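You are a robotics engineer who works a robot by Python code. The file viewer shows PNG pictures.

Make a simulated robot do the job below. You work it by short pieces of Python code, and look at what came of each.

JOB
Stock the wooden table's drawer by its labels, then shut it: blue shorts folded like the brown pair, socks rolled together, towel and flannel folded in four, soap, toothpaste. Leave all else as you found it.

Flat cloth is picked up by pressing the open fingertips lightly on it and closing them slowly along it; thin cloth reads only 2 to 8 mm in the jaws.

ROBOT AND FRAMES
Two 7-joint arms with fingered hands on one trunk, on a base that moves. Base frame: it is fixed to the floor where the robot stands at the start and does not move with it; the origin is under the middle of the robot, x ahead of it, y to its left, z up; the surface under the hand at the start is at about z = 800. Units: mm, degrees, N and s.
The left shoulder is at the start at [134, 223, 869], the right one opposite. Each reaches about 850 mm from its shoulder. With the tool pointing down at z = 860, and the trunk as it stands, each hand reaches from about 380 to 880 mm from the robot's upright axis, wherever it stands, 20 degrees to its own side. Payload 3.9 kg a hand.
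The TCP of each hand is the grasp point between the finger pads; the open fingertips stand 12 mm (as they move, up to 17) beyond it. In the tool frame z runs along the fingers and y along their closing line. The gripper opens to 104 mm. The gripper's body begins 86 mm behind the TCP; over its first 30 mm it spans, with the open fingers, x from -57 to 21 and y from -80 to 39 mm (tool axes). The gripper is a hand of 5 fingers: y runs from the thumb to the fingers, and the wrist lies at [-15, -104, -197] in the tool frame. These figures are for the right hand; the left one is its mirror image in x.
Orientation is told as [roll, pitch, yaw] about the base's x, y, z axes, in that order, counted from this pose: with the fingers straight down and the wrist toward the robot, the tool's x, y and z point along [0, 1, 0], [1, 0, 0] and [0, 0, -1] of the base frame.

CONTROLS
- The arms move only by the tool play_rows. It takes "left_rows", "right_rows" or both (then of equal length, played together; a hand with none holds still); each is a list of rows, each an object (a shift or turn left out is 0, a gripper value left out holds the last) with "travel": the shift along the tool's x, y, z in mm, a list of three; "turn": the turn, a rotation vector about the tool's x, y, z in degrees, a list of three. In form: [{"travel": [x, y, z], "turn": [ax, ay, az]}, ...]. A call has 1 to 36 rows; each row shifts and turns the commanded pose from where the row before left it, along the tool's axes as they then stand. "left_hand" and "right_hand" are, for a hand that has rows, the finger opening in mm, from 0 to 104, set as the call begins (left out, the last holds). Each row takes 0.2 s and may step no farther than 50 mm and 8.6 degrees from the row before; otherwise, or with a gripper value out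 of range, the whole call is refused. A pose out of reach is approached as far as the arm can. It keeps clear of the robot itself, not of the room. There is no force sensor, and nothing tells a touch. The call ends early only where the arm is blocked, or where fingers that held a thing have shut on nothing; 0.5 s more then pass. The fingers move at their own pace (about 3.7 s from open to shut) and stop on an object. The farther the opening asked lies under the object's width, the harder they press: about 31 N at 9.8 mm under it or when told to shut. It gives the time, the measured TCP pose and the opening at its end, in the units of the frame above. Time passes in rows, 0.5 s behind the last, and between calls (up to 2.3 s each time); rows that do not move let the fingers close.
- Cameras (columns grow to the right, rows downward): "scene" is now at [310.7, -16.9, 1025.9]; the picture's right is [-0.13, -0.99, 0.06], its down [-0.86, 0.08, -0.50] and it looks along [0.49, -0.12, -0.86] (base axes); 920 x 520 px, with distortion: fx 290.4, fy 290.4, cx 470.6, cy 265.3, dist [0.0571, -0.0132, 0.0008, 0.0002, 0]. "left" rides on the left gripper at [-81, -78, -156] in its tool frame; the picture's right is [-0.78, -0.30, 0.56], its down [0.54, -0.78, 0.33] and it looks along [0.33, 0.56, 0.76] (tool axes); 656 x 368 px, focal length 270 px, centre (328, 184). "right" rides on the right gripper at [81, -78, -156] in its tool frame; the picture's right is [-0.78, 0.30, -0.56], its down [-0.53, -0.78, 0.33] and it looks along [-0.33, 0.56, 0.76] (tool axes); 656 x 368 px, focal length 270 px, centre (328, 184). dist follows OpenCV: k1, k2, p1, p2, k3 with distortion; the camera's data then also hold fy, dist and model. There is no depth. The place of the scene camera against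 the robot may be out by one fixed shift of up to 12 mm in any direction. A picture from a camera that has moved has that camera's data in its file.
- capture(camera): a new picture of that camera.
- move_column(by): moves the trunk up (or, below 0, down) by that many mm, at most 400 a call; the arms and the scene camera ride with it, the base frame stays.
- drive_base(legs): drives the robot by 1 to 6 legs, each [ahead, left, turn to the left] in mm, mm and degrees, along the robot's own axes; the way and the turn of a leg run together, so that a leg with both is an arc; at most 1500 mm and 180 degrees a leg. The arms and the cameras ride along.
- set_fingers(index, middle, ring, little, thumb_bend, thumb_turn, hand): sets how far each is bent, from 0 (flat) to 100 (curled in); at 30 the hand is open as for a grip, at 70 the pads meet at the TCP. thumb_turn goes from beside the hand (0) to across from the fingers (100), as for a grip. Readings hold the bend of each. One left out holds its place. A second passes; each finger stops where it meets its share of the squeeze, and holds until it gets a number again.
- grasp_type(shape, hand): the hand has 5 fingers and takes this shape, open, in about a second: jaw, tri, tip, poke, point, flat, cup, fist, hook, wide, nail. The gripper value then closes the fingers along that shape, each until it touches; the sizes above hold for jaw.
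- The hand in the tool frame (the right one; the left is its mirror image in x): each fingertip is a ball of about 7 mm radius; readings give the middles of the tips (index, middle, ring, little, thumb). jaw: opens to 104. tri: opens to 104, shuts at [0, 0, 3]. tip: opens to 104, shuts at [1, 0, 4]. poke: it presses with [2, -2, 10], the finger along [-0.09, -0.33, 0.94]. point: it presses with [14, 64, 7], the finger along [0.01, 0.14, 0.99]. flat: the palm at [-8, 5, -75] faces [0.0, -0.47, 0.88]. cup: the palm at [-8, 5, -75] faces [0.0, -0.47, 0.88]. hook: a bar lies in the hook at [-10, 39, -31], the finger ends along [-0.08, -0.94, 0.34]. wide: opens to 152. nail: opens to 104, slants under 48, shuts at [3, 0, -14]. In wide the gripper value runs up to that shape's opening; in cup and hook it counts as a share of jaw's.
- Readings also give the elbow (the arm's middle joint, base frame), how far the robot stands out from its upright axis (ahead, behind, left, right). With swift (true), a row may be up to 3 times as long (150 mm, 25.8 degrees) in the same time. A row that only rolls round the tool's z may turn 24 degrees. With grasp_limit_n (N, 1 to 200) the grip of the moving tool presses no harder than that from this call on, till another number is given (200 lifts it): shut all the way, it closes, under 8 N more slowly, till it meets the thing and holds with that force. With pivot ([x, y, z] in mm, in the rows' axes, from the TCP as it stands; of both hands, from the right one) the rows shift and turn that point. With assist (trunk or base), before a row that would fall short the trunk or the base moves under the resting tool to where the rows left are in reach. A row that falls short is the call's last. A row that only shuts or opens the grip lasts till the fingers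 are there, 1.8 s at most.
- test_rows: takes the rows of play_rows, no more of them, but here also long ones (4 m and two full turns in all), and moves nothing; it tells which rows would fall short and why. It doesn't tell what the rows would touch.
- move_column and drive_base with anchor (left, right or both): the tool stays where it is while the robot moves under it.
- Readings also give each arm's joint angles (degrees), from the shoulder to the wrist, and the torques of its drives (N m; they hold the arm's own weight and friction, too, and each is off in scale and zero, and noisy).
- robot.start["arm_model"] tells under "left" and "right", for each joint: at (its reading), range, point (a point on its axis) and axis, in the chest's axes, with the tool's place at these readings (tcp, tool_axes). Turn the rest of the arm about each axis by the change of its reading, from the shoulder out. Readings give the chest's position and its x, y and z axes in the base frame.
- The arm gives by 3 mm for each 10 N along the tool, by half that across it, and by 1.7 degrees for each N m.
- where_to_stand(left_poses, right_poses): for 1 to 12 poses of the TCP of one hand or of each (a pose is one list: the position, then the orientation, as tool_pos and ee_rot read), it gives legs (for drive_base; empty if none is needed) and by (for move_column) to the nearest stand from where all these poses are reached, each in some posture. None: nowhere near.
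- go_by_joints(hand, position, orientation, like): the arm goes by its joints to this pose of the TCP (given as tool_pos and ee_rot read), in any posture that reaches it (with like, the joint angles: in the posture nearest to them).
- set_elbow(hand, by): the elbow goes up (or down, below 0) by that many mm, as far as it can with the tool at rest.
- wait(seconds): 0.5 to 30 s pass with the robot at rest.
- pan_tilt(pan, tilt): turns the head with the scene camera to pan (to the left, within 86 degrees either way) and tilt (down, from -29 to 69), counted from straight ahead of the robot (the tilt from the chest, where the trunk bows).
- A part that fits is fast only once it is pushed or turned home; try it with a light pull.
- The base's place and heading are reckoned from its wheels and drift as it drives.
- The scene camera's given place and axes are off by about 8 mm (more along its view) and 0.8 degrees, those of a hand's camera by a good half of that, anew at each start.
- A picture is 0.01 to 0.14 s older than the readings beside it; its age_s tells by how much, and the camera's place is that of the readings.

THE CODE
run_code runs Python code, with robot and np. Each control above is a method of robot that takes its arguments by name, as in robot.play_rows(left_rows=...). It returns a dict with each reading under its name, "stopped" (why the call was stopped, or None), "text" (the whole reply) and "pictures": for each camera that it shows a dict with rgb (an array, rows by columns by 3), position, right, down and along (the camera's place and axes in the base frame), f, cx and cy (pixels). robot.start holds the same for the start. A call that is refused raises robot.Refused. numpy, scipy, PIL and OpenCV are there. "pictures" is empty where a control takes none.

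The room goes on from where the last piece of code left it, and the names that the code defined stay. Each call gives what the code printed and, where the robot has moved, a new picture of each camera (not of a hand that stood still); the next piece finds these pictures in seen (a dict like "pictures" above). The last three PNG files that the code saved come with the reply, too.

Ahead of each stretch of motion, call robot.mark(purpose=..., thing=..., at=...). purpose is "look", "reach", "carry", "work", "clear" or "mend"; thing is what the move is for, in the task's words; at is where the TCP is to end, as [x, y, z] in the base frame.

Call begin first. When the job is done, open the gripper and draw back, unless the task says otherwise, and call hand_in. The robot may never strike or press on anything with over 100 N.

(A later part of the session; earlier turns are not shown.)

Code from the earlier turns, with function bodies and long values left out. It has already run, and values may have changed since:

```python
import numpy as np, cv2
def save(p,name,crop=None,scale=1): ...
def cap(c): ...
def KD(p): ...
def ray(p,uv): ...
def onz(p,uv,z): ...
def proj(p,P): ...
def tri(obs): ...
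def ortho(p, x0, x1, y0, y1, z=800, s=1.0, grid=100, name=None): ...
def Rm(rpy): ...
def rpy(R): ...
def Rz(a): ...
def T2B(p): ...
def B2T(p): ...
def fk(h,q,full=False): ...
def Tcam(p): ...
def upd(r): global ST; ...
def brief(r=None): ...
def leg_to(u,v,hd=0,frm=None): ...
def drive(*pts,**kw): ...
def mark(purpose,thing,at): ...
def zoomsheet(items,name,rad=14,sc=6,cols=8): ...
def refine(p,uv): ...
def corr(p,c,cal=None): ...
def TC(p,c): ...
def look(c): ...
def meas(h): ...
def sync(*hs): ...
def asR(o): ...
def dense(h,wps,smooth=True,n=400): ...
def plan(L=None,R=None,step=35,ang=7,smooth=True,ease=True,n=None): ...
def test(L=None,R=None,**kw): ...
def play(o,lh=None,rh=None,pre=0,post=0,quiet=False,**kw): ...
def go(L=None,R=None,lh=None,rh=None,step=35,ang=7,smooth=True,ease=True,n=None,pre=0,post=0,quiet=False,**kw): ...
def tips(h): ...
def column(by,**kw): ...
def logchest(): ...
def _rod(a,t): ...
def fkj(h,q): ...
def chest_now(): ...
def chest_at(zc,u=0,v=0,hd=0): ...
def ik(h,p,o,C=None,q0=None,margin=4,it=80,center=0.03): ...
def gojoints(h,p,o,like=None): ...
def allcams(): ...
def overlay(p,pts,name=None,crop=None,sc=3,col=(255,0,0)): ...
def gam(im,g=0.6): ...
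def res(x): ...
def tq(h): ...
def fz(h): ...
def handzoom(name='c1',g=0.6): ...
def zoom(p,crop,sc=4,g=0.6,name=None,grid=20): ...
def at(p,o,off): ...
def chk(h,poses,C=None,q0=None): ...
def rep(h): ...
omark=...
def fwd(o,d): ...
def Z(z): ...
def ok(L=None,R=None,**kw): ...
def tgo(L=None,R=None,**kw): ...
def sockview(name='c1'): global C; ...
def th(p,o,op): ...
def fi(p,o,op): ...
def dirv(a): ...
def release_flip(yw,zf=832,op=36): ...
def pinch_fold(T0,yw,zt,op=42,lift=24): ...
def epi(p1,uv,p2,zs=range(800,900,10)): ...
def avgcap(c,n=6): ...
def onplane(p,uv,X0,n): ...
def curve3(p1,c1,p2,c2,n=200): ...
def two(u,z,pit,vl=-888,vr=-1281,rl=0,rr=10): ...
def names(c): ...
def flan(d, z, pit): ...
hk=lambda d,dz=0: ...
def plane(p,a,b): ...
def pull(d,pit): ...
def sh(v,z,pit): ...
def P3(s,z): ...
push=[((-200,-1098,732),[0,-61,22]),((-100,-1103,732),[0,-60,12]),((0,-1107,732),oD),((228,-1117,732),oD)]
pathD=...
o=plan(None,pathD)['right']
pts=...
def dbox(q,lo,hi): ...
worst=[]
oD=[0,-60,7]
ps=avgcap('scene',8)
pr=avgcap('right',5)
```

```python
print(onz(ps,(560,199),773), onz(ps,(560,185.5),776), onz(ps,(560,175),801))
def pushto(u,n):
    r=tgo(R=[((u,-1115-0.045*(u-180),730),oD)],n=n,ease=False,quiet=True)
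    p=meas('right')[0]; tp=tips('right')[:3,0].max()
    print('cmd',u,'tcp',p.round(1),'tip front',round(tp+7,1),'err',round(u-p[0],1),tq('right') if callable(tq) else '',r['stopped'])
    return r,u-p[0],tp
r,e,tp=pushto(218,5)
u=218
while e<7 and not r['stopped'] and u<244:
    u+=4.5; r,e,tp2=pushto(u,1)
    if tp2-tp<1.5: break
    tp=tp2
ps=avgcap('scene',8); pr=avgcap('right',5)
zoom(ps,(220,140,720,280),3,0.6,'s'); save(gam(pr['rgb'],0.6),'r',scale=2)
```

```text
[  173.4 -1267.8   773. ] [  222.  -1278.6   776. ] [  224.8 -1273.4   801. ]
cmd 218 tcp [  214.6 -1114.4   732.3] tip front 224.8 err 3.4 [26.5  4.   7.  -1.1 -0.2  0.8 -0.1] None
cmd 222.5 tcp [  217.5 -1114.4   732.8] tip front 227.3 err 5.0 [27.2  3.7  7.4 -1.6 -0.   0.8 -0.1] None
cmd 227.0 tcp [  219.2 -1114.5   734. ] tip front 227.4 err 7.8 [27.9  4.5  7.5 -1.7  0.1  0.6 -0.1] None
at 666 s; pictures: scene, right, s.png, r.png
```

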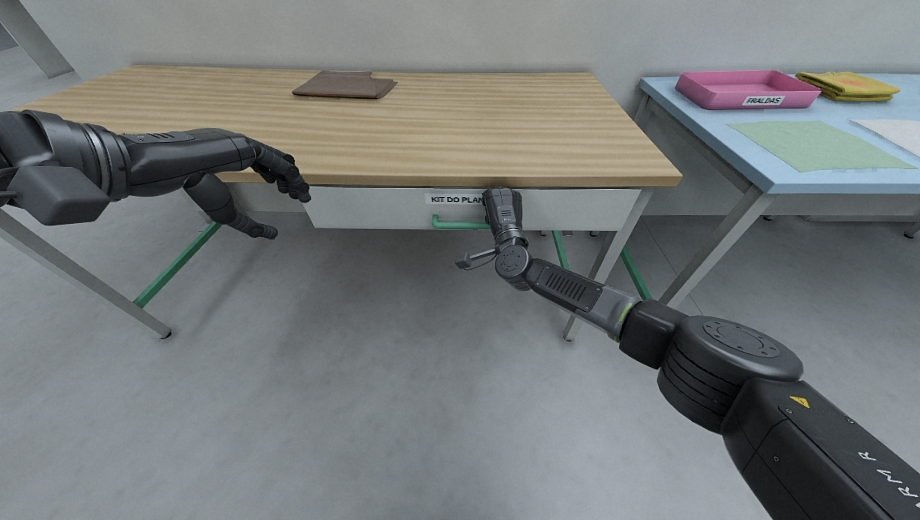

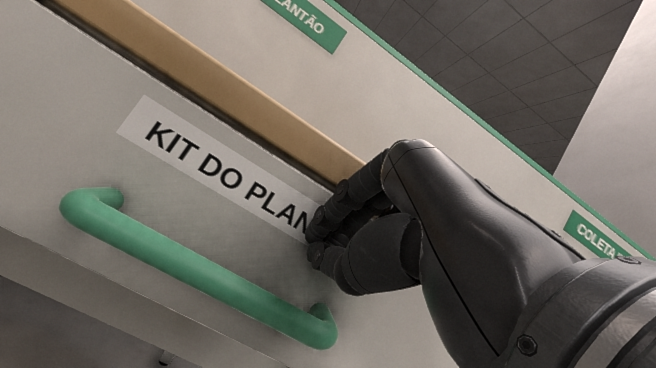

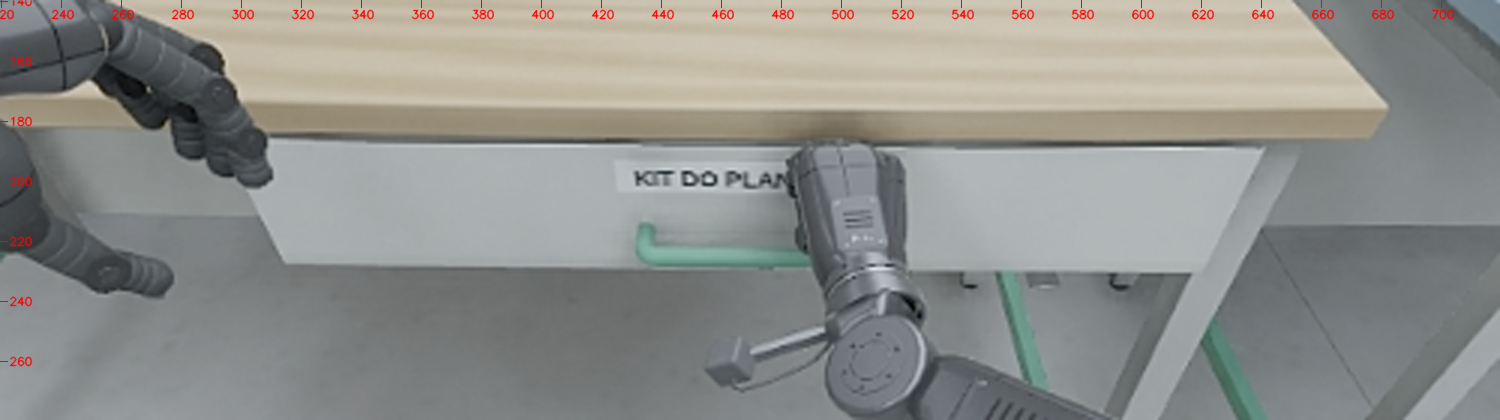

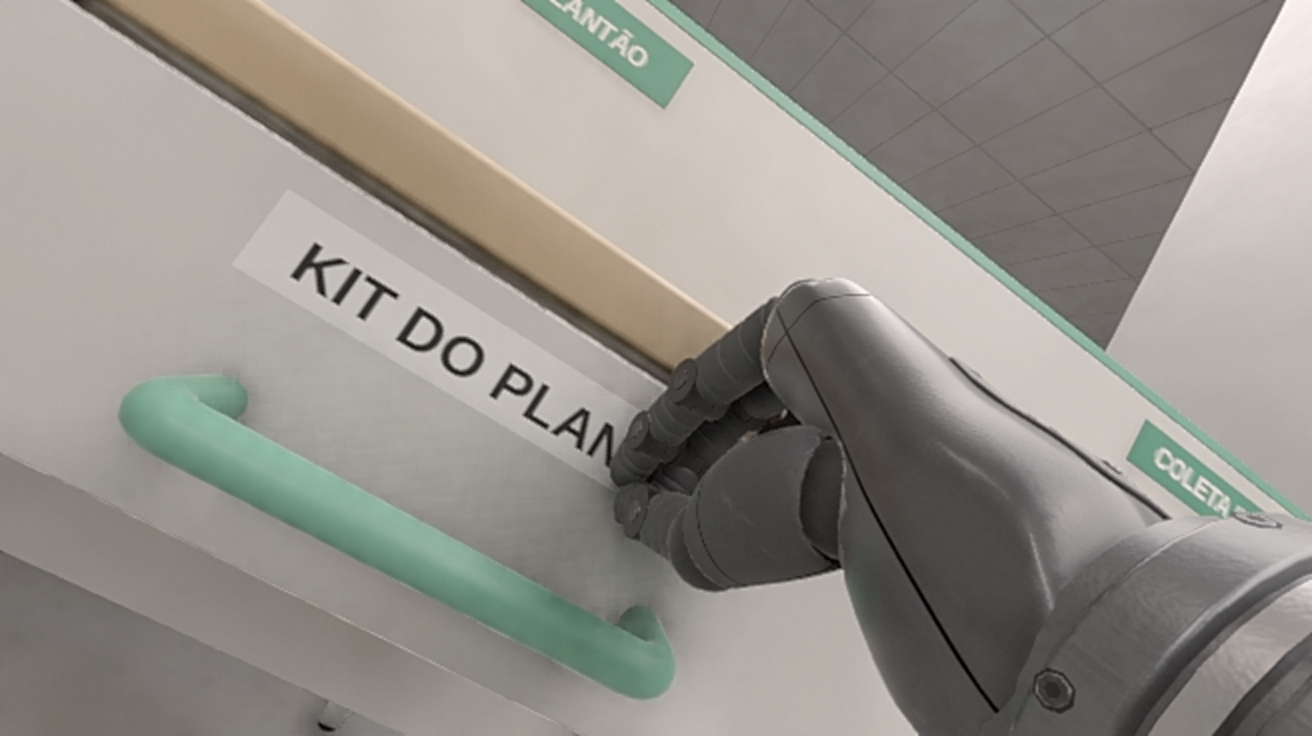

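```python
mark('clear','drawer',(10,-1230,790))
r=tgo(R=[((190,-1118,733),oD),((100,-1160,755),[0,-52,9]),((10,-1250,800),[0,-40,12])],step=[20,32,35],quiet=True,rh=60); rep('right')
ps=avgcap('scene',10); pr=avgcap('right',5)
zoom(ps,(200,140,720,280),3,0.6,'s'); save(gam(pr['rgb'],0.6),'r',scale=2)
st=robot.start['pictures']; print(st.keys())
save(gam(st['scene']['rgb'],0.7),'z',scale=2)
```

```text
right cmd [   10. -1250.   800.] err [-0.7  0.1  1.7] open 61.1 tq [14.7  4.1  3.2  3.9]
[[   38.2 -1237.6   822.5]
 [   42.1 -1254.1   822.3]
 [   43.5 -1271.5   825.7]
 [  -17.  -1256.3   774.1]]
dict_keys(['scene', 'right', 'left'])
at 671 s; pictures: scene, right, s.png, r.png, z.png
```

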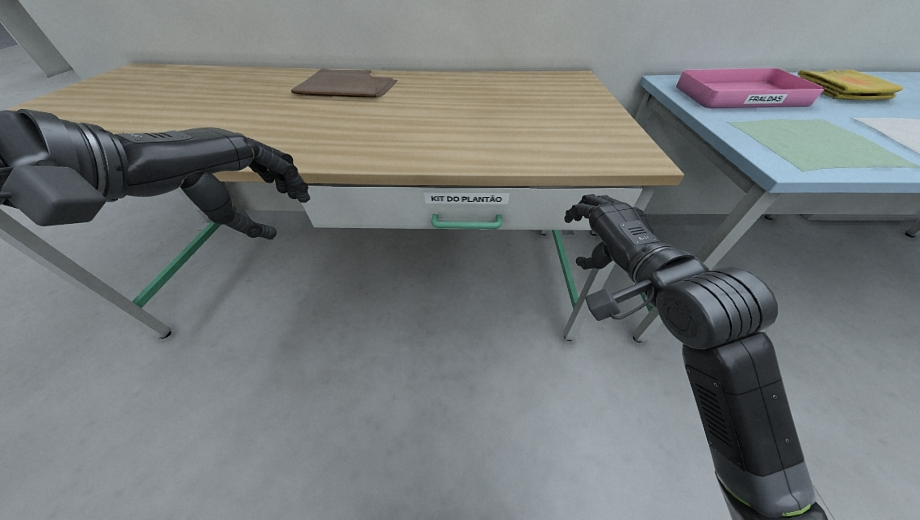

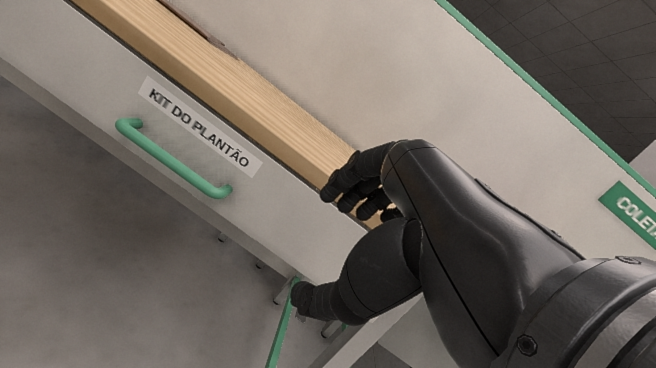

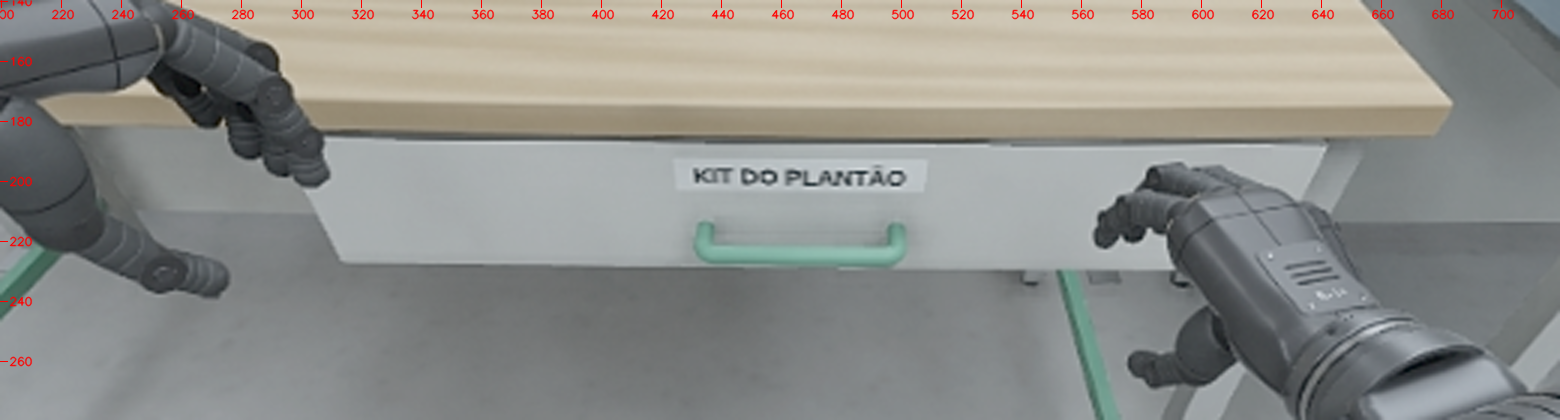

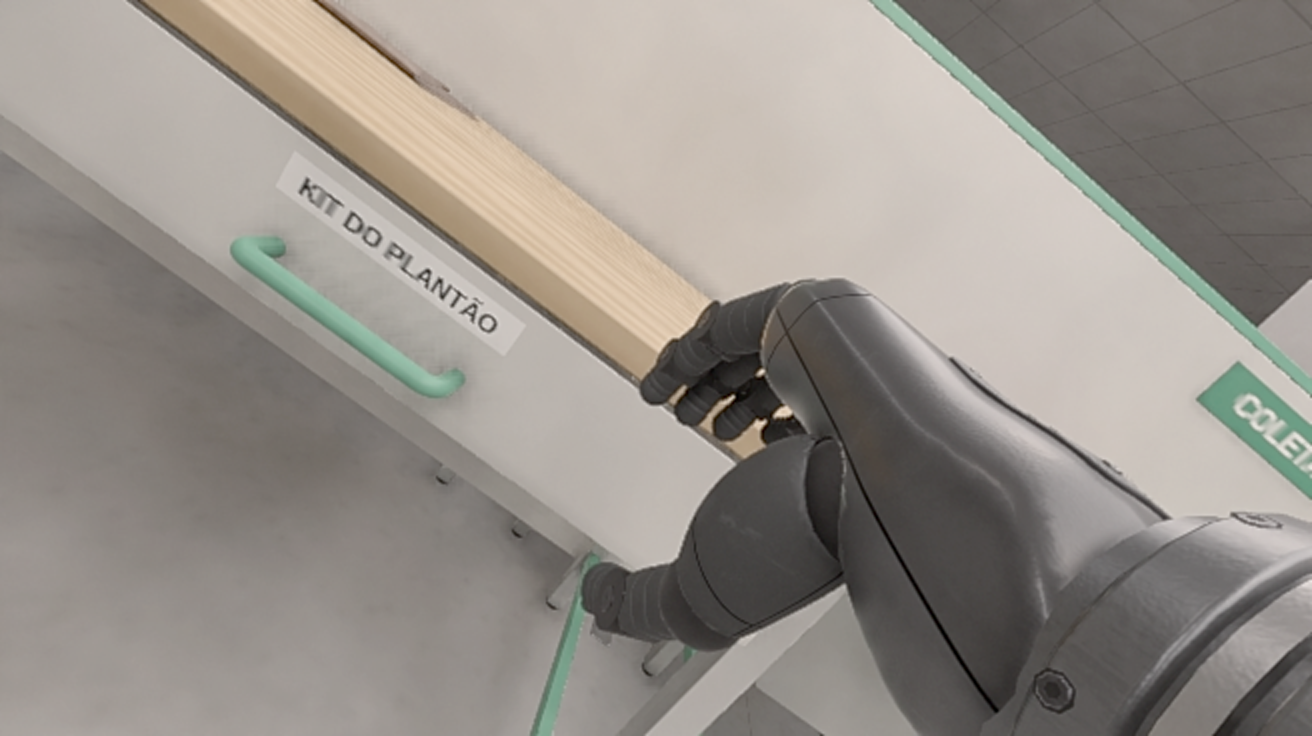

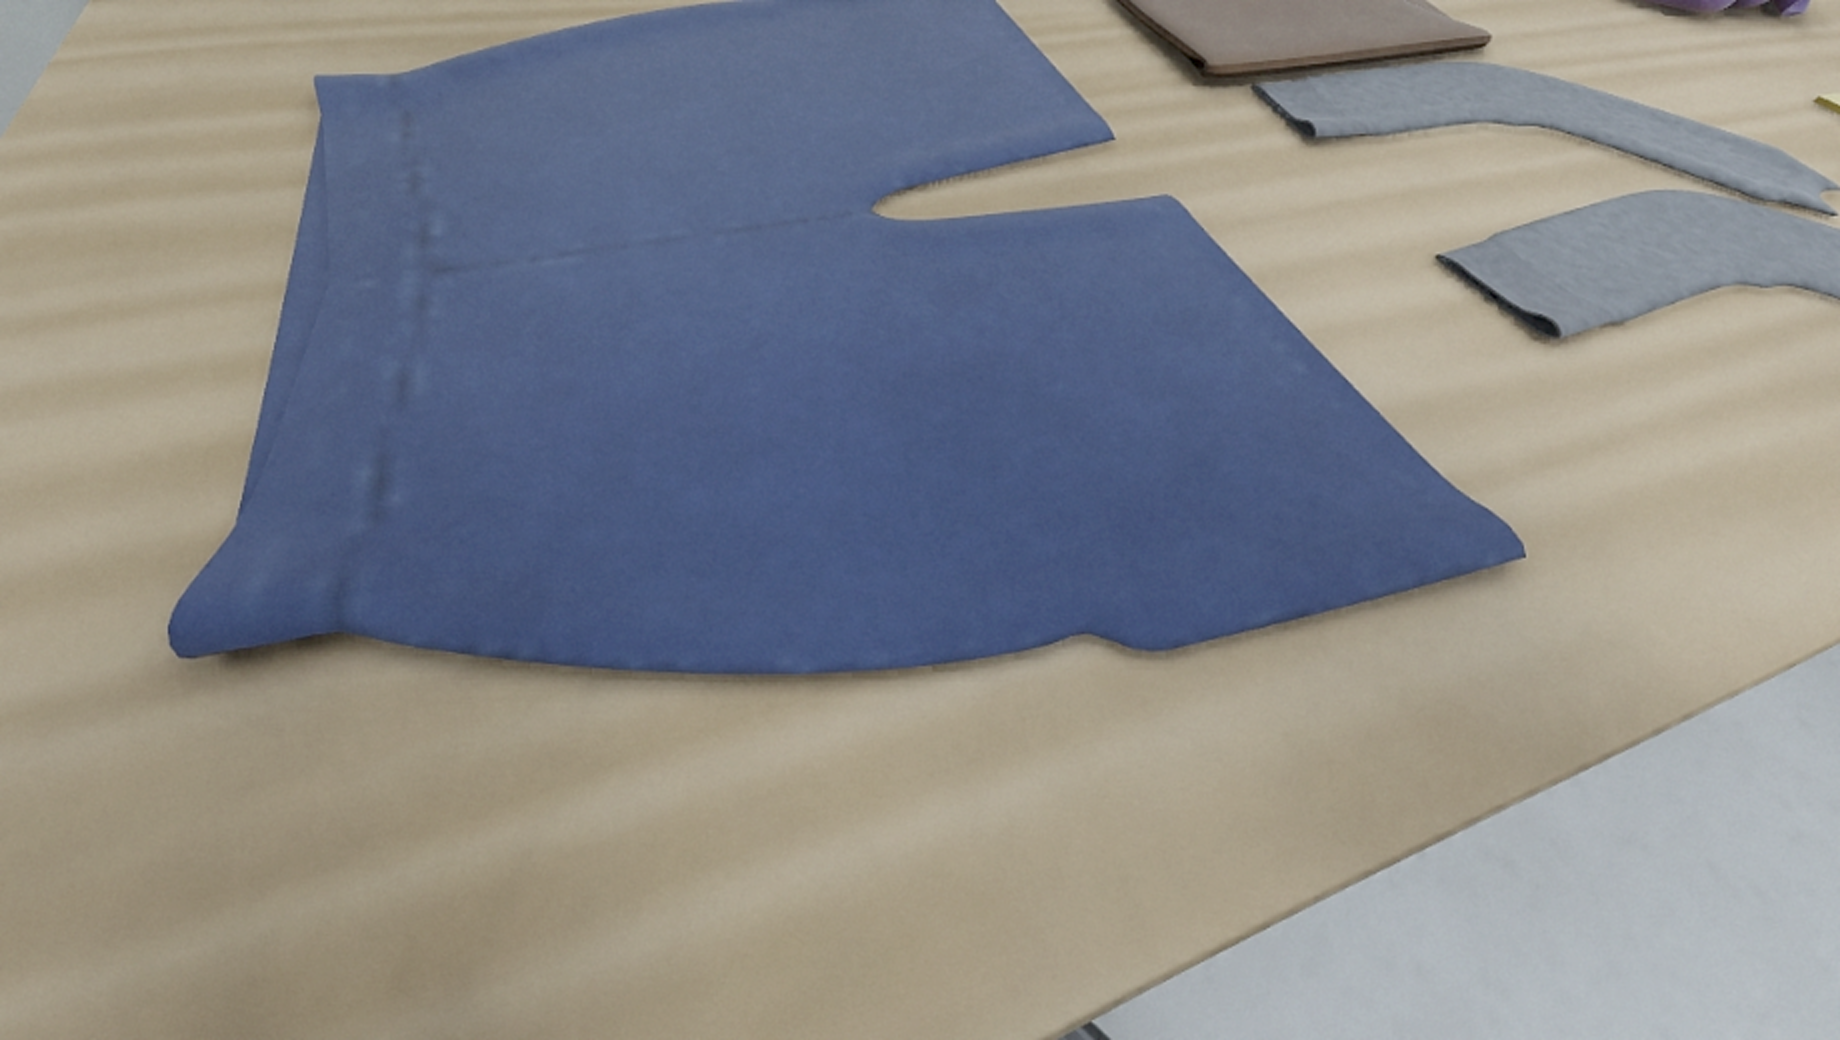

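```python
def walk(name,x,depth=0):
    if isinstance(x,dict):
        if 'rgb' in x and 'position' in x: yield name,x
        elif depth<2:
            for k,v in list(x.items()): yield from walk(f'{name}[{k!r}]',v,depth+1)
    elif isinstance(x,(list,tuple)) and depth<2 and len(x)<60:
        for i,v in enumerate(x): yield from walk(f'{name}[{i}]',v,depth+1)
found=[];ids=set()
for k,v in list(globals().items()):
    if k.startswith('_') or k in('found',): continue
    for n,p in walk(k,v):
        if id(p['rgb']) not in ids: ids.add(id(p['rgb'])); found.append((n,p))
print(len(found))
th_=[]
for i,(n,p) in enumerate(found):
    im=cv2.resize(gam(np.asarray(p['rgb']).astype(np.uint8),0.7),(300,170)).copy(); cv2.putText(im,f'{i} {n}'[:30],(3,14),0,0.5,(255,0,0),1); th_.append(im)
while len(th_)%6: th_.append(np.zeros_like(th_[0]))
save(np.vstack([np.hstack(th_[i:i+6]) for i in range(0,len(th_),6)]),'m')
```

```text
39
at 671 s; pictures: m.png
```

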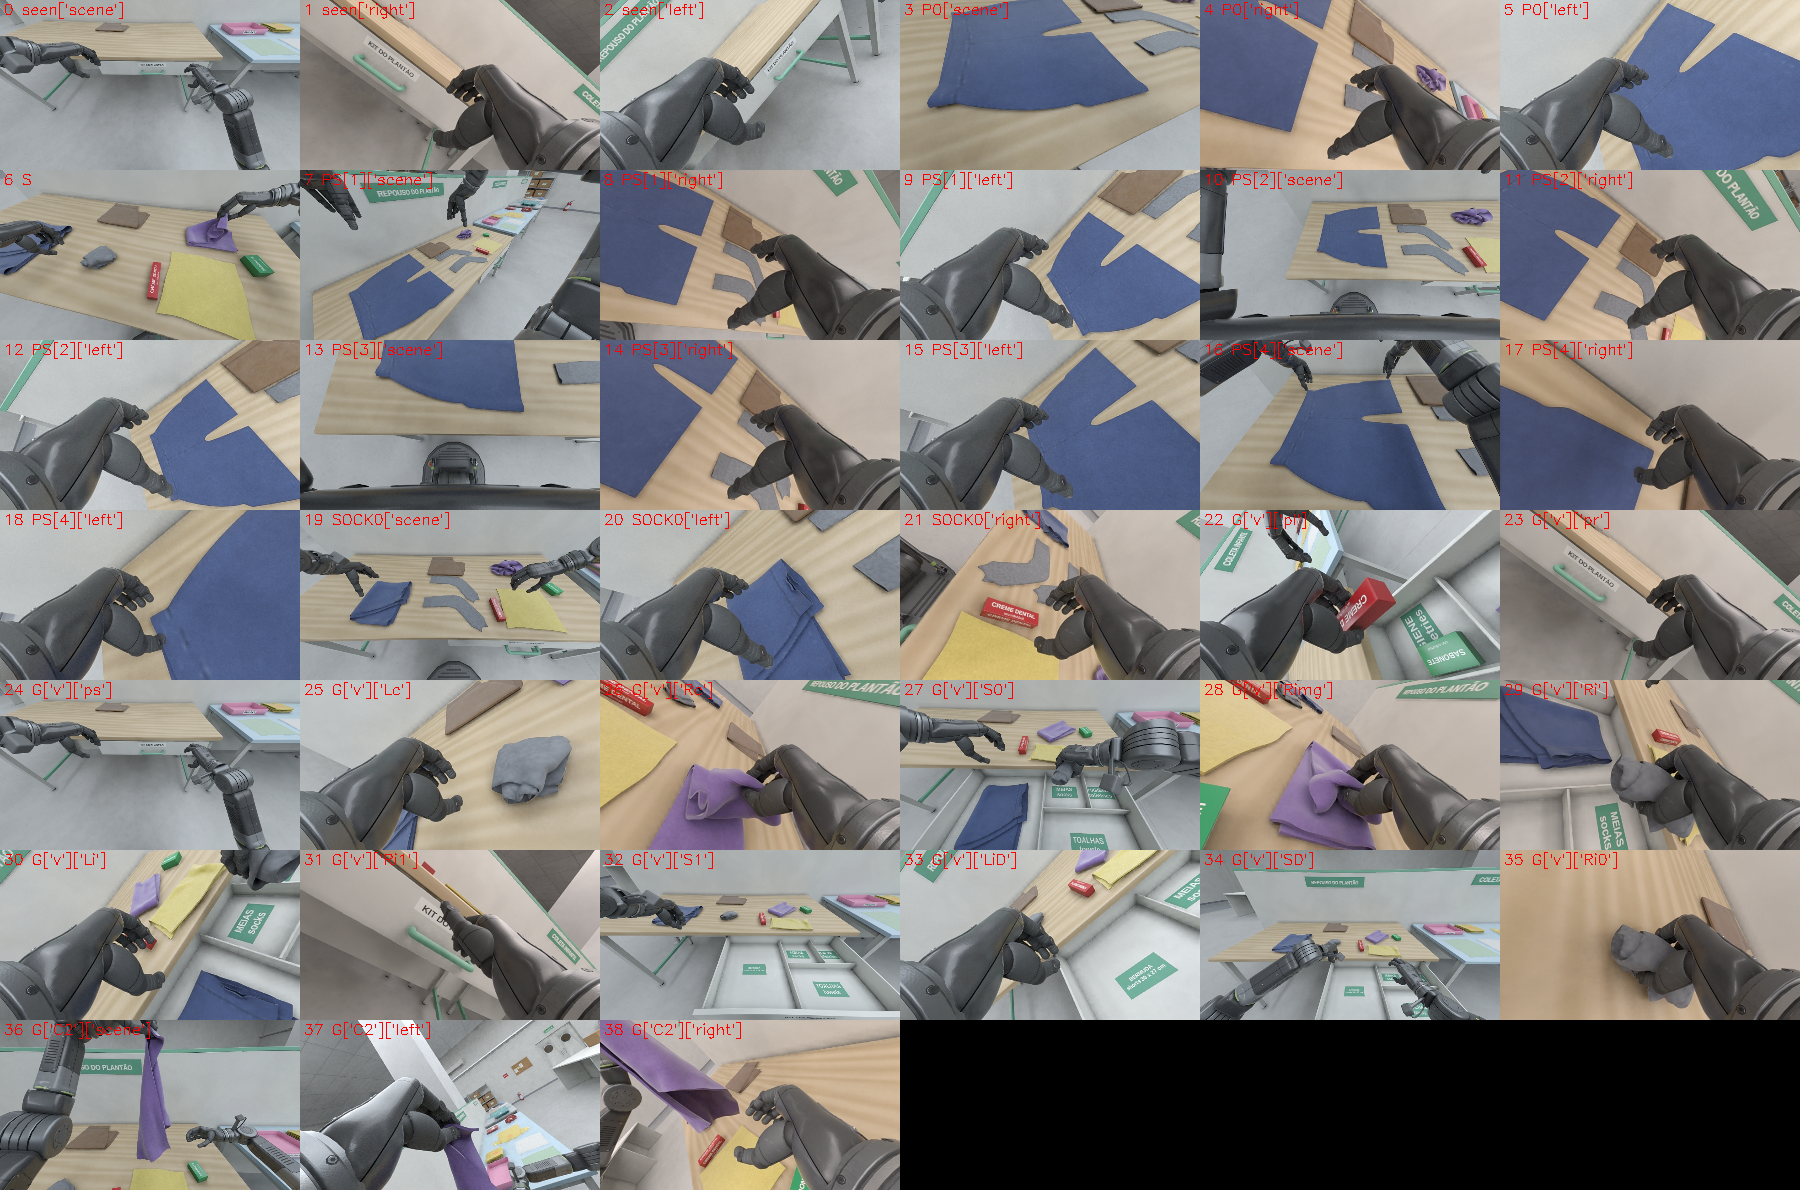

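```python
p0=found[19][1]; print(p0['position'],ps['position'])
a=omark(p0,(100,330,-1250,-850),[],z=683,s=3,grid=25); b=omark(ps,(100,330,-1250,-850),[],z=683,s=3,grid=25)
save(np.vstack([a,b]),'a')
a=omark(p0,(130,300,-1250,-850),[],z=776,s=3,grid=25); b=omark(ps,(130,300,-1250,-850),[],z=776,s=3,grid=25)
save(np.vstack([a,b]),'b')
p1=found[31][1]; print(p1['position'], pr['position'])
save(gam(p1['rgb'],0.6),'c',scale=2)
```

```text
[  99.3 -680.  1281. ] [ -362.9 -1054.7  1146.4]
[ -39.9 -951.2  740.3] [ -171.6 -1200.4   879.1]
at 671 s; pictures: a.png, b.png, c.png
```

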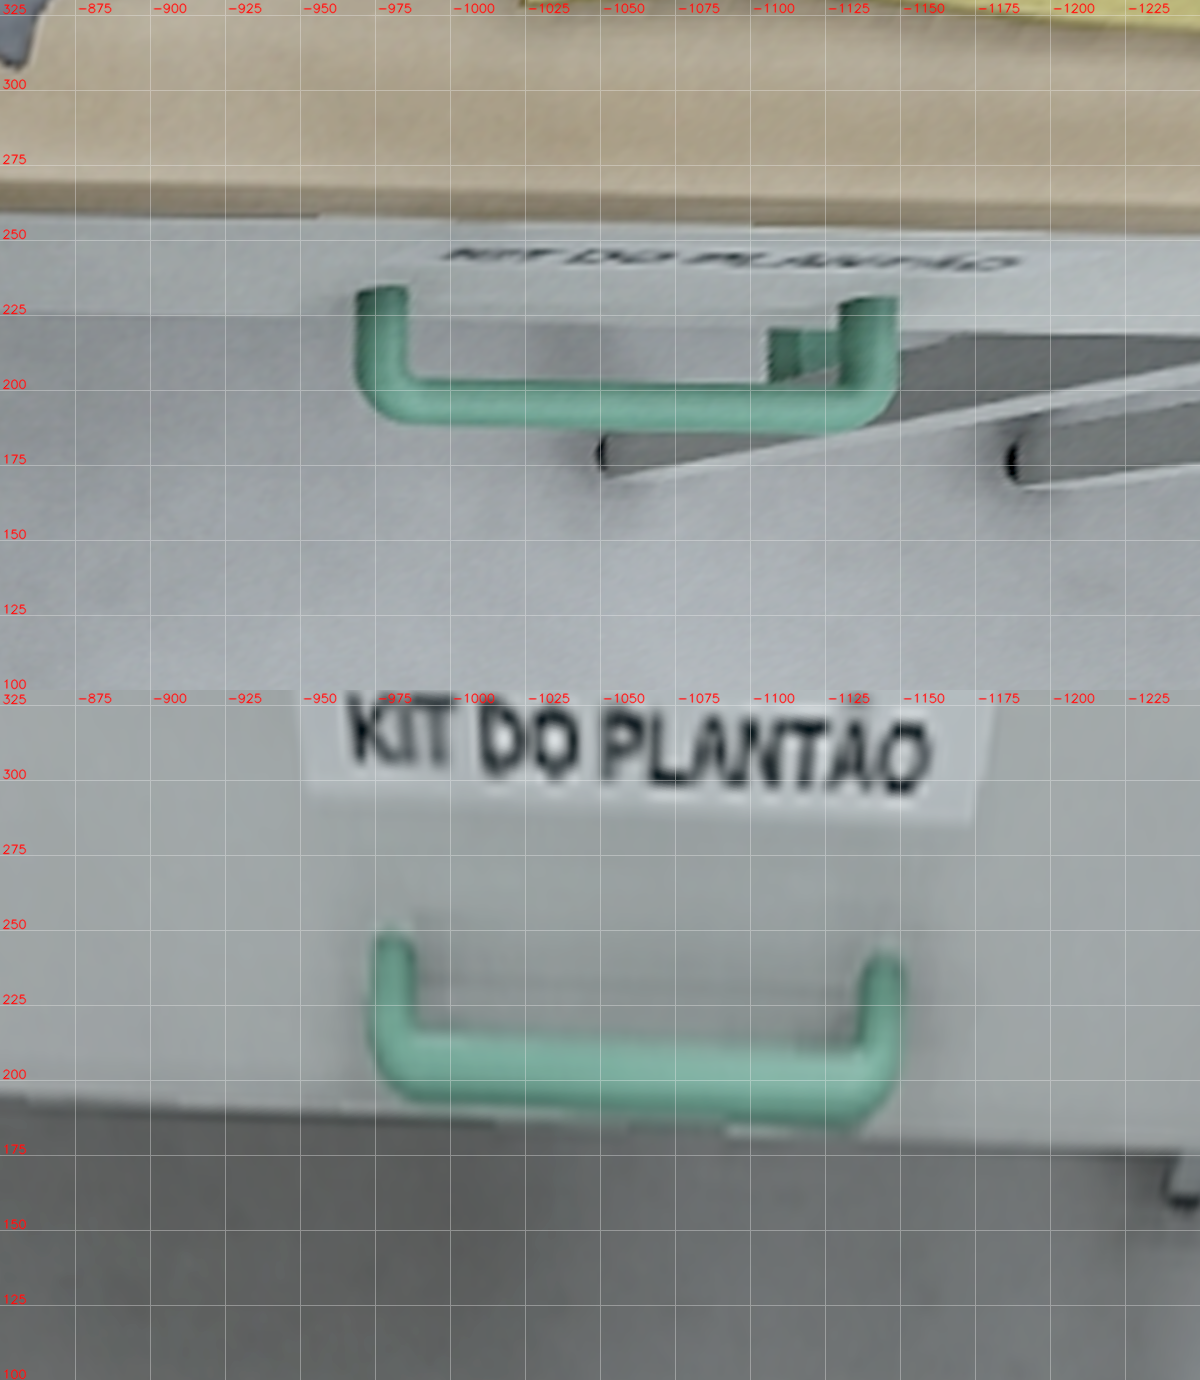

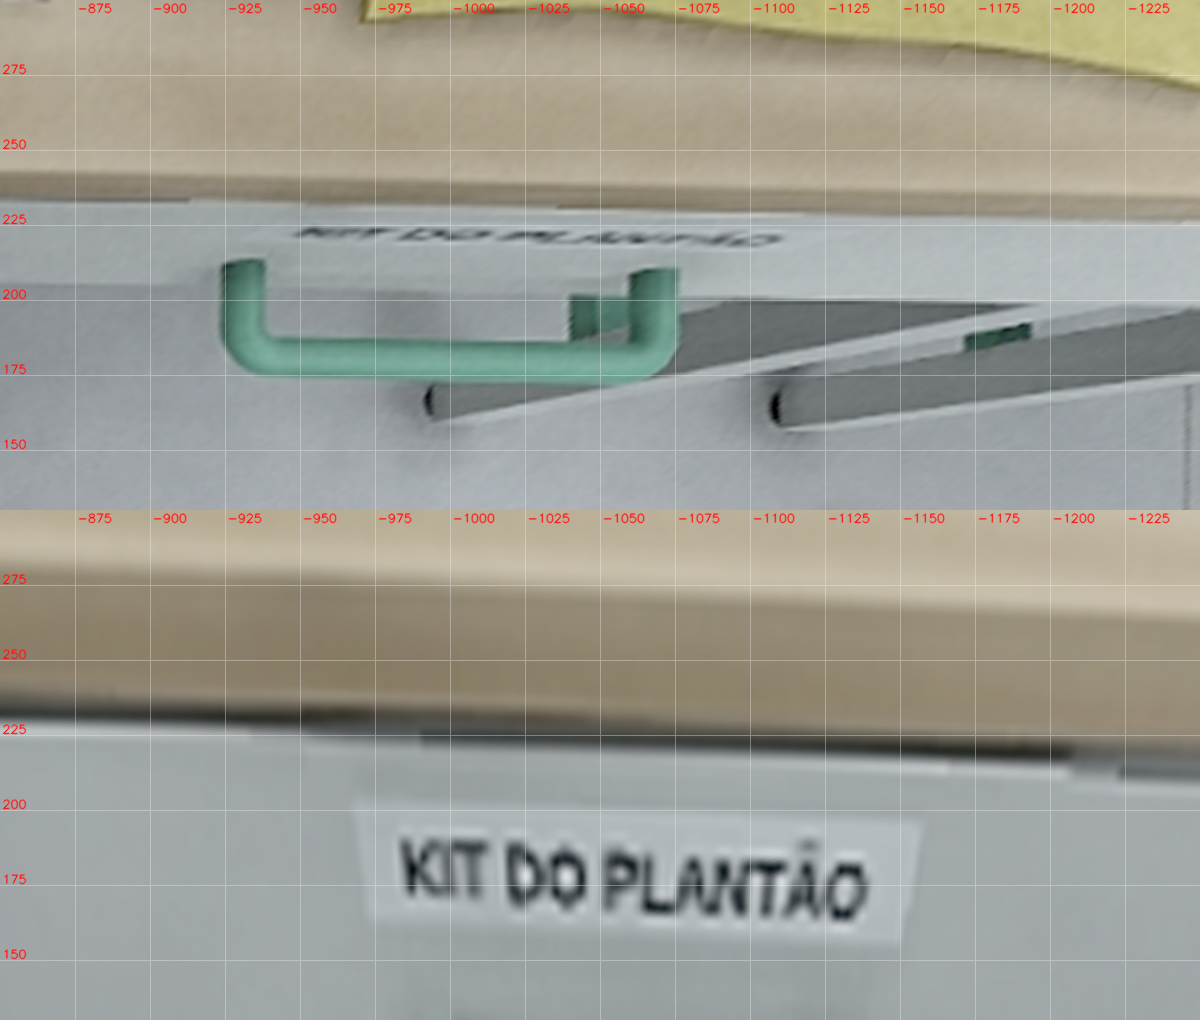

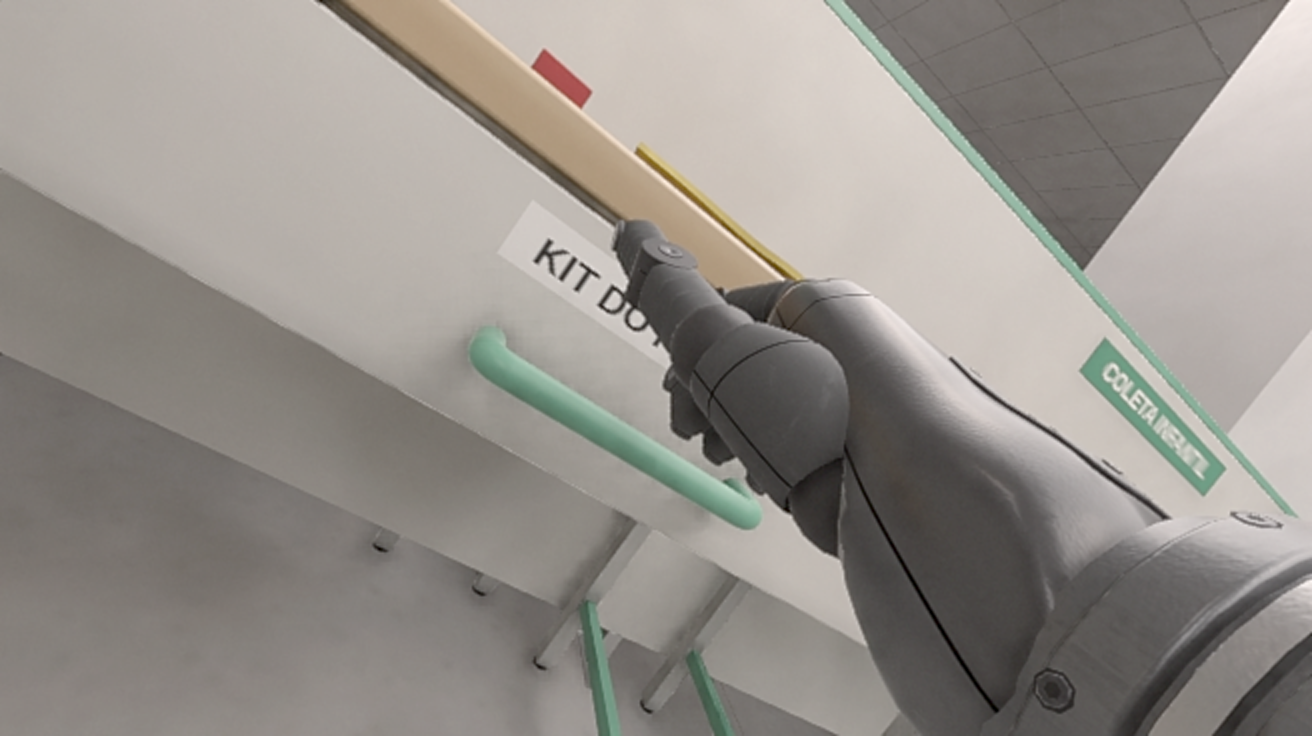

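Request:
hand_in()

```text
Handed in.
```

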